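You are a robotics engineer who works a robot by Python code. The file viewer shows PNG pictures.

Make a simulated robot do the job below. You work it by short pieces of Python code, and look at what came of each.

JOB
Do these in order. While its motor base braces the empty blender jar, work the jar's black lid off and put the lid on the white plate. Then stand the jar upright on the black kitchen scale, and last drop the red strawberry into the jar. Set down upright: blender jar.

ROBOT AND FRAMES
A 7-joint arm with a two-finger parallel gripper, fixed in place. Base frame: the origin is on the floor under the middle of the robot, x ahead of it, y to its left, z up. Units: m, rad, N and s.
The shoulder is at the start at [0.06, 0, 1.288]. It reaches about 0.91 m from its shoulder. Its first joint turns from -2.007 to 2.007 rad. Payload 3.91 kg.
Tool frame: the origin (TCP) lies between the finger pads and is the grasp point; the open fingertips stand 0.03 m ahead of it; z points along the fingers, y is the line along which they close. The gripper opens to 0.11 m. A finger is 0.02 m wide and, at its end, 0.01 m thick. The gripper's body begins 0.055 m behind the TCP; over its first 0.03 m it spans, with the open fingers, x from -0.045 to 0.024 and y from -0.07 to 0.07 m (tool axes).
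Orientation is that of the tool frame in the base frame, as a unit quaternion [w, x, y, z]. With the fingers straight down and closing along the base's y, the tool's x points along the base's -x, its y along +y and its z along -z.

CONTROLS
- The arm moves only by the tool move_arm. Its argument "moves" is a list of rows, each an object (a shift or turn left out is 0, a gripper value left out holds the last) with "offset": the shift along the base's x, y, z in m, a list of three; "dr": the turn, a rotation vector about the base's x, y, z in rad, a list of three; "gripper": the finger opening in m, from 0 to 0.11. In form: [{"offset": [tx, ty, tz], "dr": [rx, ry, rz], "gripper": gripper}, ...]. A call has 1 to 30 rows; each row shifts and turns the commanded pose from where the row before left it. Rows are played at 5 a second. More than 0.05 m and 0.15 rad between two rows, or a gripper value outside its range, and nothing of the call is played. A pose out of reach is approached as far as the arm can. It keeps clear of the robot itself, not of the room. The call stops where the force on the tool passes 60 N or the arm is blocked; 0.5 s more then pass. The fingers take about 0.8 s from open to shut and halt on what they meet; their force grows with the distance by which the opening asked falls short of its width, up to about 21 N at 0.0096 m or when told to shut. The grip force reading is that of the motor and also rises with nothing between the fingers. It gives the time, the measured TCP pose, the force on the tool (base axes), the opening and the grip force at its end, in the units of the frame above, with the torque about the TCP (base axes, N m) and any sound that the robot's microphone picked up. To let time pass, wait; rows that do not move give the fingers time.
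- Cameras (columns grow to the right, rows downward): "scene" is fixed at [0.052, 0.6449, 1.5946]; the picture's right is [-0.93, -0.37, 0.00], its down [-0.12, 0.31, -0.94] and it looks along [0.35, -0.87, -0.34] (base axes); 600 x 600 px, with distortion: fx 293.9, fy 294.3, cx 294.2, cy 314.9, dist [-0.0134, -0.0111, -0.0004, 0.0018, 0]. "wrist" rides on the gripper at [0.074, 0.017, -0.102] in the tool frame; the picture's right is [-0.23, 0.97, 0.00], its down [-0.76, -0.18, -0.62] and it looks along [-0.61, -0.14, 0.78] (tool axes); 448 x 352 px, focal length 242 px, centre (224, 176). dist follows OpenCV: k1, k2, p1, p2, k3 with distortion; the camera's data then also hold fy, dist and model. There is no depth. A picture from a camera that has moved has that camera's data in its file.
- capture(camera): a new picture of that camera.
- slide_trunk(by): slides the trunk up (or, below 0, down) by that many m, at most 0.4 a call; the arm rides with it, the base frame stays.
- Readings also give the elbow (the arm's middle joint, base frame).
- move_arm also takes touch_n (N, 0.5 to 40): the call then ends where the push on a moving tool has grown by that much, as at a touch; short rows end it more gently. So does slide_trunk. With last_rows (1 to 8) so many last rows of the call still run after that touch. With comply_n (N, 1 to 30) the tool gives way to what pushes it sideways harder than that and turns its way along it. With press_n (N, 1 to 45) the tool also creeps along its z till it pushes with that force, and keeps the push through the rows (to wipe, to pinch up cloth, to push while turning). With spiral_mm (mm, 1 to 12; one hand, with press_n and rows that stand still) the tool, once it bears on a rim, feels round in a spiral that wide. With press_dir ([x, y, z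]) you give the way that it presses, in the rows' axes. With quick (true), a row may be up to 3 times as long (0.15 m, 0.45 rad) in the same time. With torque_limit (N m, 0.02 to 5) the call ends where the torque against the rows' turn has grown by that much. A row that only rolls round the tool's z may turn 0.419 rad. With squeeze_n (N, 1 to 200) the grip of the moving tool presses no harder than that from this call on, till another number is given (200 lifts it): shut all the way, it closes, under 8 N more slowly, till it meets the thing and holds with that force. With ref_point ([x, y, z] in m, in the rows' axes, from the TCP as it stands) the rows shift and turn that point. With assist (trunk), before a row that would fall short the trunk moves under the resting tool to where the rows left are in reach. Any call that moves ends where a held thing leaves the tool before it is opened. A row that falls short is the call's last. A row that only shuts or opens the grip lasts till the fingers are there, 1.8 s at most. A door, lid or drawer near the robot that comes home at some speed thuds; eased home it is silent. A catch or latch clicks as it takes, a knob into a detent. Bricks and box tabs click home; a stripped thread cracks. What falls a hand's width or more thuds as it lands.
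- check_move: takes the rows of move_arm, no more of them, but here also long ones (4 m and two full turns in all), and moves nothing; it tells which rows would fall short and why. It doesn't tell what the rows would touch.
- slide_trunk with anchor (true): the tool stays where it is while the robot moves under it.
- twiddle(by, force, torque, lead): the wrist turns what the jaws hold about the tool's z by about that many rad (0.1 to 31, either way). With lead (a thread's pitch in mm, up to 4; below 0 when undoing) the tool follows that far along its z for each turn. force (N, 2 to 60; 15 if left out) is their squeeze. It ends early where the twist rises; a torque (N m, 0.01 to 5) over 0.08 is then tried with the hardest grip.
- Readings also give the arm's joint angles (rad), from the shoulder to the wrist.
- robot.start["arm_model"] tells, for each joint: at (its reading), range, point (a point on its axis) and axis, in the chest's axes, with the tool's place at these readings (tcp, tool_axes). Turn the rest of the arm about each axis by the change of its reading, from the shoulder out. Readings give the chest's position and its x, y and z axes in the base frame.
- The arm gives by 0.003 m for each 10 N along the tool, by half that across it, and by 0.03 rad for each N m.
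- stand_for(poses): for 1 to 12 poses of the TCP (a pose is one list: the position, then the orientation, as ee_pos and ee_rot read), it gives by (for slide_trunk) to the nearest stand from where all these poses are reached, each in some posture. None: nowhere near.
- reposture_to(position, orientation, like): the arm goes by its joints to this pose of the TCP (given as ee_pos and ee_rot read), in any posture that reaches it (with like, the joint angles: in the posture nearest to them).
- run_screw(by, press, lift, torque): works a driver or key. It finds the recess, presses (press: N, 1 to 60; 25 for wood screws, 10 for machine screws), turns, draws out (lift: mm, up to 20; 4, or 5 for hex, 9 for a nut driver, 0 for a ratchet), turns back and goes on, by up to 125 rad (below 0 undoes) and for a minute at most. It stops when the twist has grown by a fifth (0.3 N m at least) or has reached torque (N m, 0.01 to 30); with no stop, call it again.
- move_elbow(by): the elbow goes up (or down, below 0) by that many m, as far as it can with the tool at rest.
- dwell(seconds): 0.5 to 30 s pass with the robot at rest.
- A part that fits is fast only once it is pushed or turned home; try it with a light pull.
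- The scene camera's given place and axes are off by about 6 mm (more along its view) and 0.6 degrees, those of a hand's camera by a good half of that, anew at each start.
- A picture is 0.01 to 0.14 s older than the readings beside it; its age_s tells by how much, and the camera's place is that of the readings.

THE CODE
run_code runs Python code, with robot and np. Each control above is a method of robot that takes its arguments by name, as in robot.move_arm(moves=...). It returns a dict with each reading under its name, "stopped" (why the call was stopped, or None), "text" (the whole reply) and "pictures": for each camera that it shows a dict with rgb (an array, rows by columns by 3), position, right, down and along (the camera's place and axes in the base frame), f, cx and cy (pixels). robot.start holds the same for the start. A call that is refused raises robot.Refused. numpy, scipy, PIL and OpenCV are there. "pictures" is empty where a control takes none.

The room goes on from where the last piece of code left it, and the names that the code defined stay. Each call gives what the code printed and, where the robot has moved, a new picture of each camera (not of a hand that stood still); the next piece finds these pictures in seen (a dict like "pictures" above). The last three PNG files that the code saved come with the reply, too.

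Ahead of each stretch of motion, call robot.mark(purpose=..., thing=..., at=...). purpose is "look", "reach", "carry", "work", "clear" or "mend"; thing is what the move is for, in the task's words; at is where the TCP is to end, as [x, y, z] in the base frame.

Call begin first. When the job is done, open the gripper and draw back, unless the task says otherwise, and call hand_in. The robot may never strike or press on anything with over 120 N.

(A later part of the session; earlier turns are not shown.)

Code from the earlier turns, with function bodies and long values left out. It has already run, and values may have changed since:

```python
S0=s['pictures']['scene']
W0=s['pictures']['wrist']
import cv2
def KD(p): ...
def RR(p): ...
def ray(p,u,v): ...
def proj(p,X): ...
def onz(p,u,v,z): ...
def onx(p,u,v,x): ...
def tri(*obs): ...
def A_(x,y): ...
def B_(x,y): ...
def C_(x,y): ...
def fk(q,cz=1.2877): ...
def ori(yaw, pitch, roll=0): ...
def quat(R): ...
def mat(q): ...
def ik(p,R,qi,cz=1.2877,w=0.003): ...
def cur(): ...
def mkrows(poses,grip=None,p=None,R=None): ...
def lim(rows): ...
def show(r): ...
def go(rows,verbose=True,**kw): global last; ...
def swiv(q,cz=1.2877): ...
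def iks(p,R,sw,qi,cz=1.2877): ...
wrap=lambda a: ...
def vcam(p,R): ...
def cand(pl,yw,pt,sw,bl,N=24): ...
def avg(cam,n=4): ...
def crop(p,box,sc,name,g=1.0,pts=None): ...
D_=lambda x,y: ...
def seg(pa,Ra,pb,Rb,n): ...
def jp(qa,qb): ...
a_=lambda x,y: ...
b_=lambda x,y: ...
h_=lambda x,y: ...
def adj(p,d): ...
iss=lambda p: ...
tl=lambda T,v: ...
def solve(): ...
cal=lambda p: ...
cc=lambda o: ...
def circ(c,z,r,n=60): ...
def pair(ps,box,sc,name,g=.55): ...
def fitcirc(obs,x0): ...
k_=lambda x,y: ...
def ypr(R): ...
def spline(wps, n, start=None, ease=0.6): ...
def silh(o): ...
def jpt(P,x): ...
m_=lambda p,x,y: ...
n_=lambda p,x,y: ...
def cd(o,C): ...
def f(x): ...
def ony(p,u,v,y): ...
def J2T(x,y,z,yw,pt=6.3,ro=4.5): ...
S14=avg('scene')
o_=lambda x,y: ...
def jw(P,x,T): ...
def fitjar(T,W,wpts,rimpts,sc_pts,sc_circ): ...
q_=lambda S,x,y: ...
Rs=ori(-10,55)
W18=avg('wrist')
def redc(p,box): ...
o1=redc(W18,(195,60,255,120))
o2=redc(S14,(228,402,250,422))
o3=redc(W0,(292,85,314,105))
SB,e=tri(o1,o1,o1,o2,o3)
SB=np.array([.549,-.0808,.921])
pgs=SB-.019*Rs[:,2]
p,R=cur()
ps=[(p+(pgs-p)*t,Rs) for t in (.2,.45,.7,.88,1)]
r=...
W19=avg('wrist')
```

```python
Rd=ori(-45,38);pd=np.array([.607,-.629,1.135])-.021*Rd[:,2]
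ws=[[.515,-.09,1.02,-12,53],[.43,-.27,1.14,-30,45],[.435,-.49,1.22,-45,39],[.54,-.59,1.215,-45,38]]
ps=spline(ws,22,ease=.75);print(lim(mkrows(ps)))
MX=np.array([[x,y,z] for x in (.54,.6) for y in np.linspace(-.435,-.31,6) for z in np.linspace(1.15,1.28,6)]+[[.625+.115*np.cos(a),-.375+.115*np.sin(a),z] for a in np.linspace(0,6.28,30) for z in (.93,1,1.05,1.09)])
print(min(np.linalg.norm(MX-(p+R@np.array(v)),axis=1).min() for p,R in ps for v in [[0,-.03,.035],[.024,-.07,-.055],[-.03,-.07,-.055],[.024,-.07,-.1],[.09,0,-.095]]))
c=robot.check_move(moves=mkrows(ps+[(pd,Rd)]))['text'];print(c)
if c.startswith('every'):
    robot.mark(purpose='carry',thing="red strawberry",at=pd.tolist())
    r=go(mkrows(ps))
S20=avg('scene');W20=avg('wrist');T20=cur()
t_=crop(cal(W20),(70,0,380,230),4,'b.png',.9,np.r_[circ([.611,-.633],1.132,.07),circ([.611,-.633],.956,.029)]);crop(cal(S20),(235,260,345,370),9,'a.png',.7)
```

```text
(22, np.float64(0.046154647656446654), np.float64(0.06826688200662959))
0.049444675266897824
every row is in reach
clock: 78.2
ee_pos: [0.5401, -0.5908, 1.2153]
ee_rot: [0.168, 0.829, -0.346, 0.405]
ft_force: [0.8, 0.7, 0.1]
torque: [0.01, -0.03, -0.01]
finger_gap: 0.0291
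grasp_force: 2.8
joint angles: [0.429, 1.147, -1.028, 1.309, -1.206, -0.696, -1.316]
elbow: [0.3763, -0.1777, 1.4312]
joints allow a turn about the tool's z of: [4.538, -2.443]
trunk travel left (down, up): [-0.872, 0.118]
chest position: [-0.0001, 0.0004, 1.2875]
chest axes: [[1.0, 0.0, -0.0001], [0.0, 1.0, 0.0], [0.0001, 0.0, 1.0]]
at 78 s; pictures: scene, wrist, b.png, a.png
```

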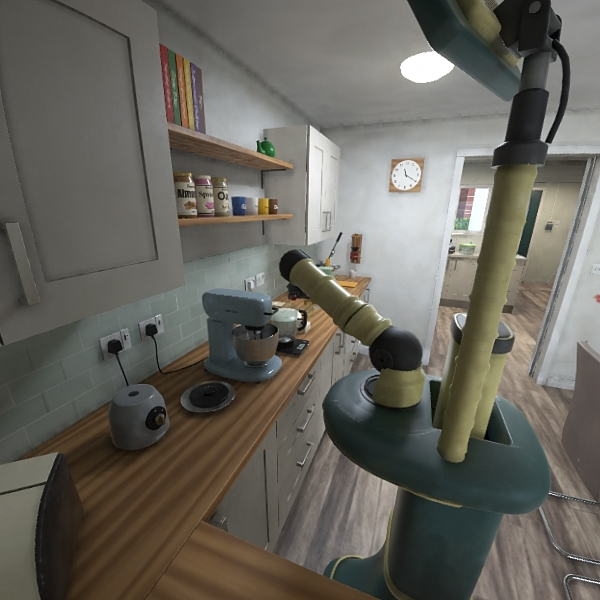

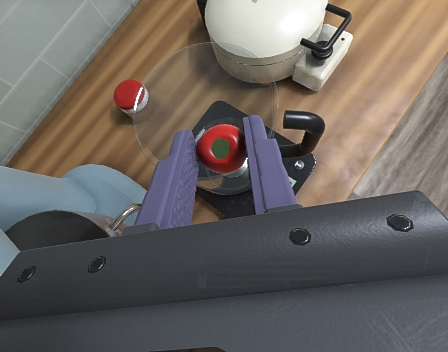

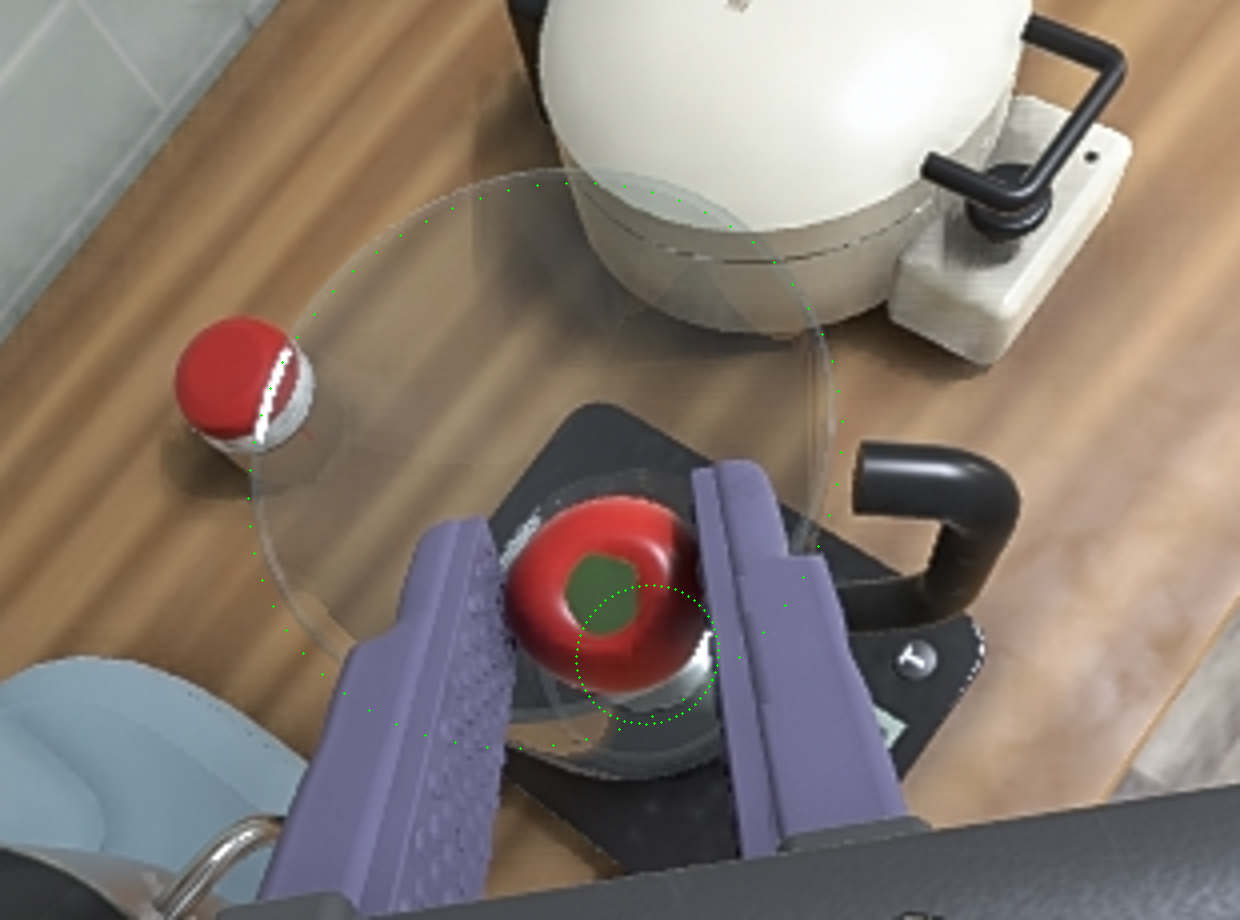

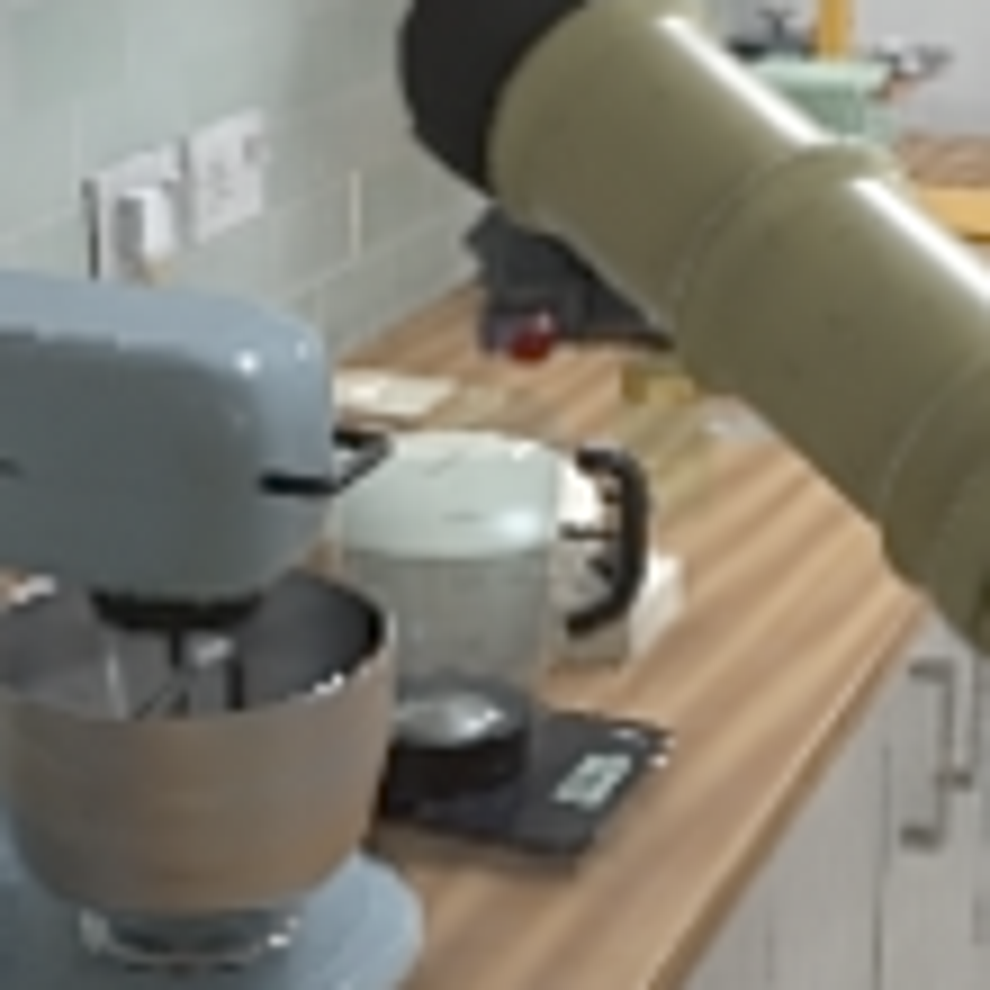

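```python
pd=np.array([.613,-.633,1.137])-.021*Rd[:,2]
p,R=cur()
ps=[(p+(pd-p)*np.array([a,a,b]),Rd) for a,b in ((.2,.1),(.5,.3),(.78,.55),(.93,.78),(1,.93),(1,1))]
robot.mark(purpose='carry',thing="red strawberry",at=pd.tolist())
r=go(mkrows(ps))
if r['stopped'] is None and np.linalg.norm(r['ft_force'])<3 and np.linalg.norm(cur()[0]-pd)<.008:
    r=go([{'gripper':.05},{},{},{}])
W21=avg('wrist');crop(W21,(90,60,380,240),4,'b.png',.9)
```

```text
clock: 79.9
ee_pos: [0.6005, -0.6221, 1.1509]
ee_rot: [0.167, 0.83, -0.345, 0.406]
ft_force: [0.4, -0.7, -0.1]
torque: [0.0, -0.04, 0.01]
finger_gap: 0.0291
grasp_force: 3.2
joint angles: [0.536, 1.361, -1.002, 0.909, -1.321, -0.585, -1.025]
elbow: [0.376, -0.2221, 1.3458]
joints allow a turn about the tool's z of: [4.014, -2.094]
trunk travel left (down, up): [-0.872, 0.118]
chest position: [0.0001, 0.0003, 1.2875]
chest axes: [[1.0, 0.0, -0.0002], [0.0, 1.0, 0.0001], [0.0002, -0.0001, 1.0]]
clock: 81.0
ee_pos: [0.601, -0.6225, 1.1514]
ee_rot: [0.164, 0.832, -0.341, 0.406]
ft_force: [-0.2, -0.3, -0.1]
mean force: [0.04, 0.12, -0.27]
torque: [0.01, 0.01, 0.02]
finger_gap: 0.0498
grasp_force: 0.1
joint angles: [0.539, 1.361, -1.0, 0.906, -1.319, -0.592, -1.033]
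elbow: [0.3766, -0.2244, 1.3509]
joints allow a turn about the tool's z of: [4.014, -2.094]
trunk travel left (down, up): [-0.872, 0.118]
chest position: [0.0001, 0.0003, 1.2875]
chest axes: [[1.0, 0.0, -0.0002], [0.0, 1.0, 0.0001], [0.0002, -0.0001, 1.0]]
heard: thud
at 81 s; pictures: scene, wrist, b.png
```

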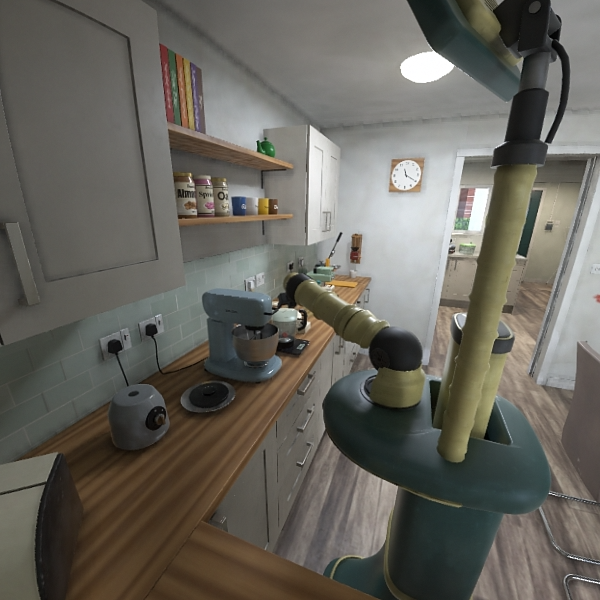

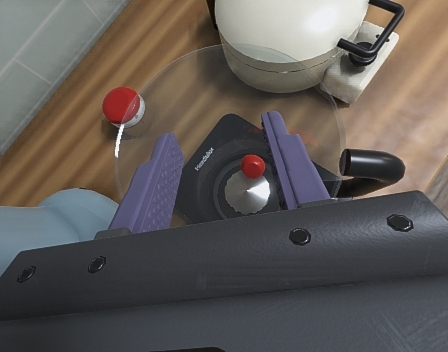

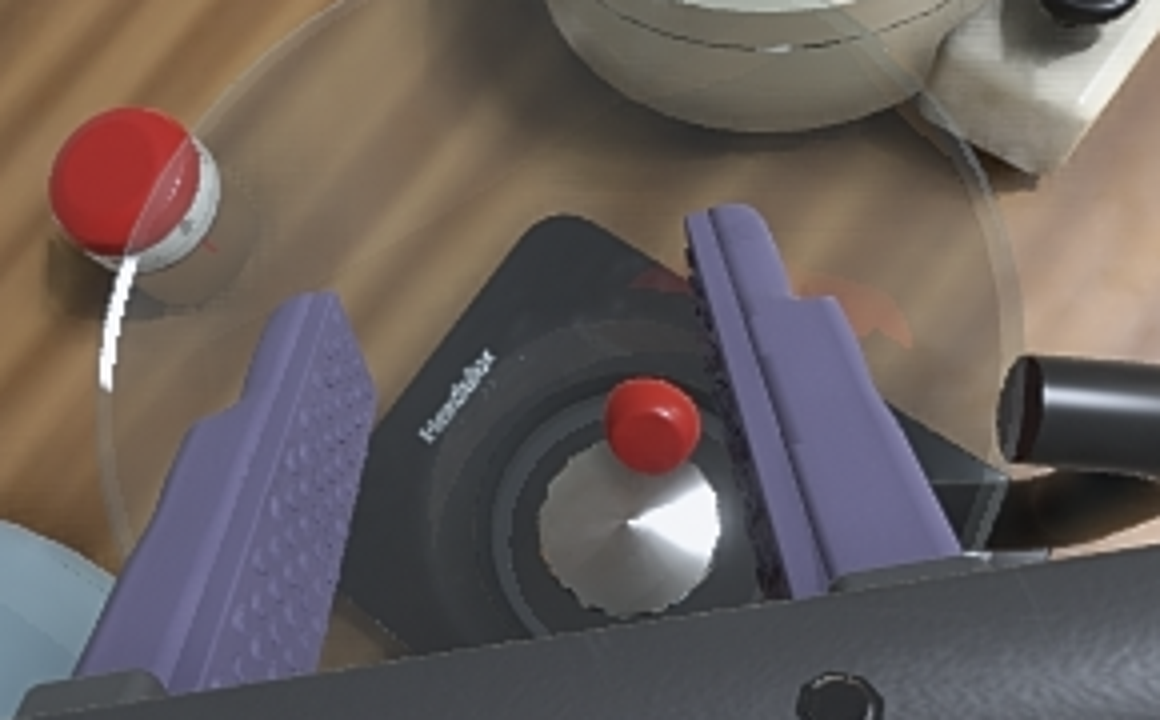

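```python
ps=spline([[.565,-.60,1.215,-45,38],[.47,-.54,1.30,-45,38]],8,ease=.7)
robot.mark(purpose='clear',thing="red strawberry",at=[.47,-.54,1.30])
r=go(mkrows(ps,grip=[None]*3+[.11]*5))
S22=avg('scene');W22=avg('wrist')
pair([S0,S22],(80,260,340,460),3,'a.png',.75);crop(W22,(110,30,340,220),5,'b.png',.9)
```

```text
clock: 83.0
ee_pos: [0.4676, -0.5393, 1.2995]
ee_rot: [0.172, 0.829, -0.346, 0.404]
ft_force: [0.1, 0.1, 0.5]
torque: [0.0, -0.02, 0.01]
finger_gap: 0.1097
grasp_force: 0.1
joint angles: [0.295, 0.899, -1.148, 1.644, -1.265, -0.787, -1.457]
elbow: [0.3502, -0.1232, 1.516]
joints allow a turn about the tool's z of: [4.538, -2.443]
trunk travel left (down, up): [-0.872, 0.118]
chest position: [-0.0004, -0.0003, 1.2867]
chest axes: [[1.0, 0.0, 0.0], [0.0, 1.0, 0.0], [0.0, 0.0, 1.0]]
at 83 s; pictures: scene, wrist, a.png, b.png
```

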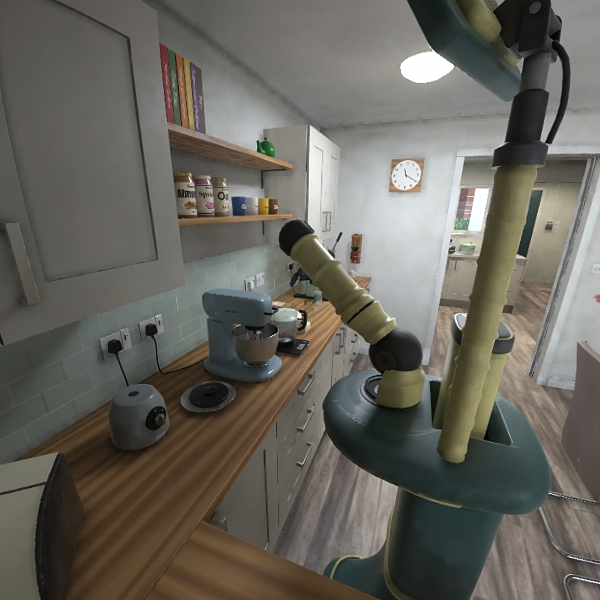

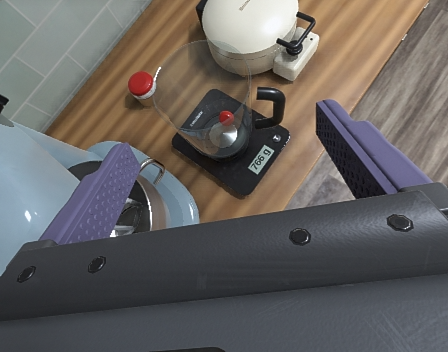

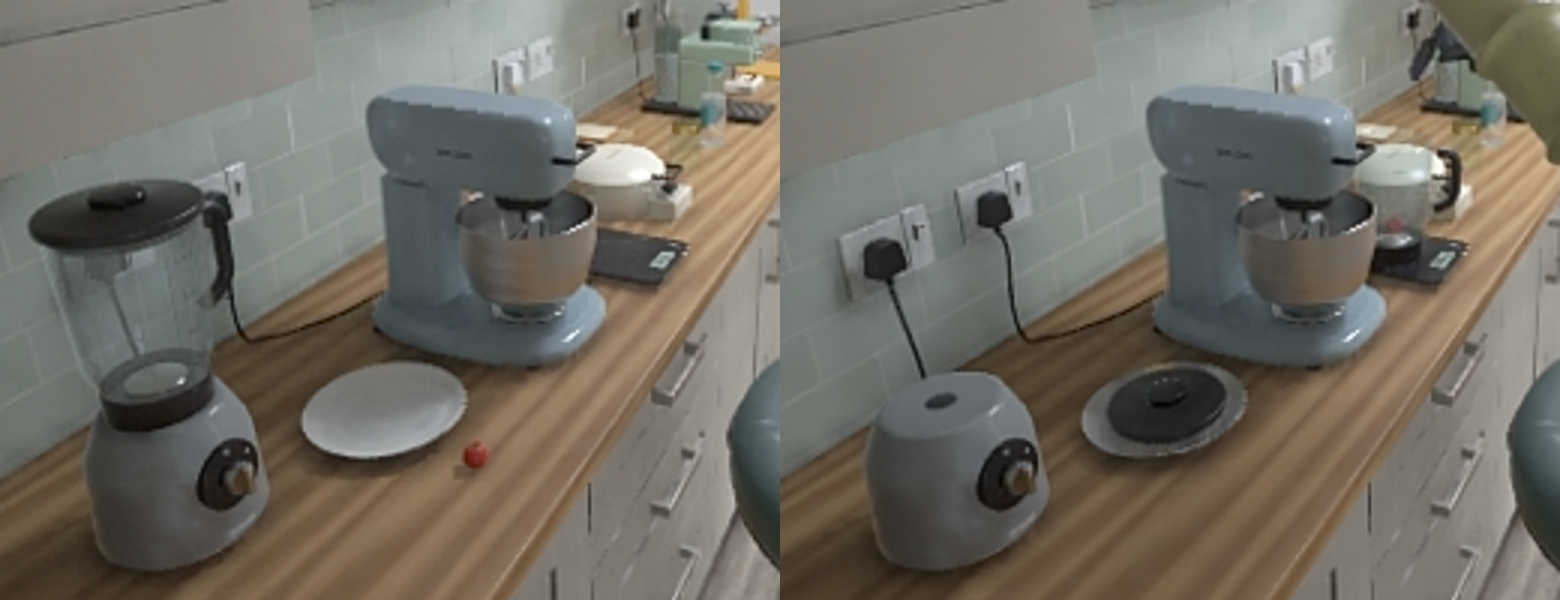

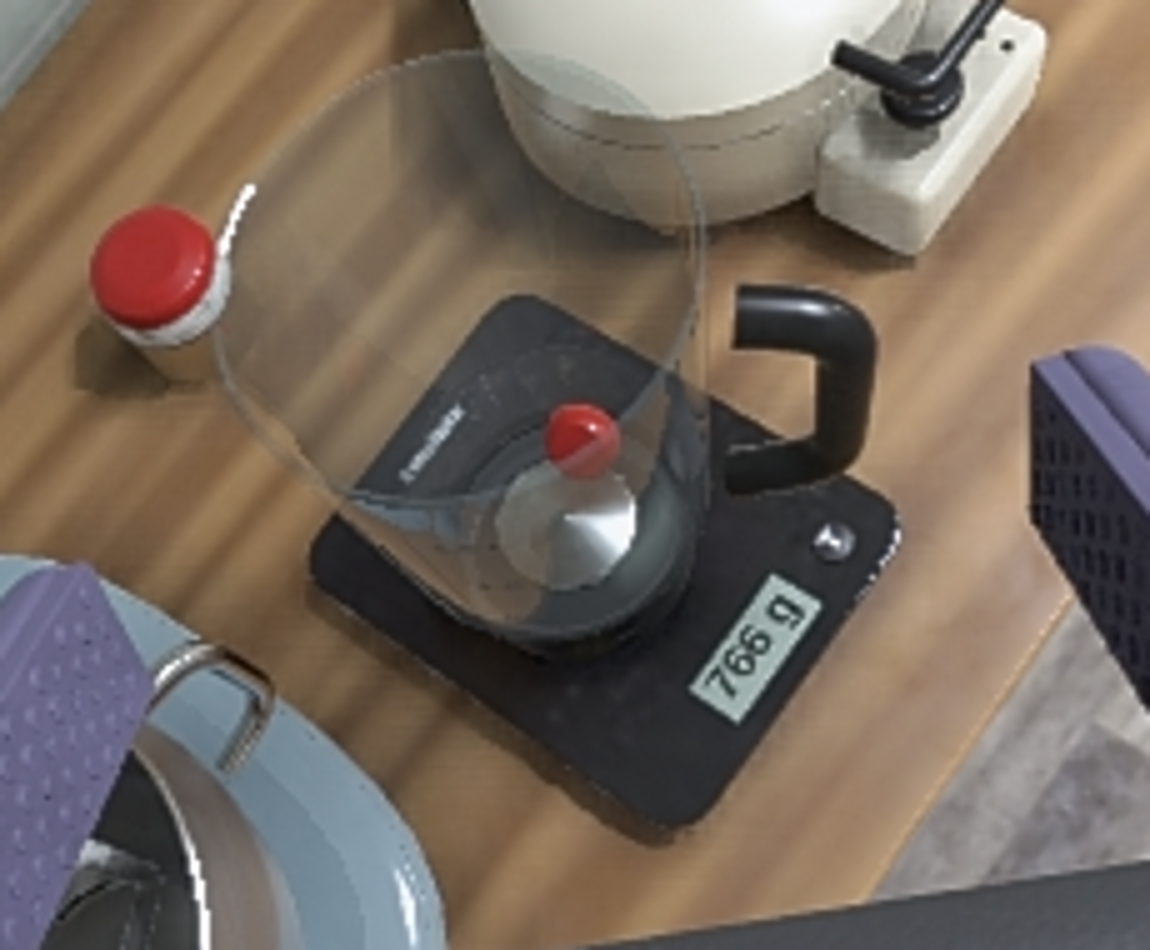

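Request:
hand_in()

```text
Handed in.
```

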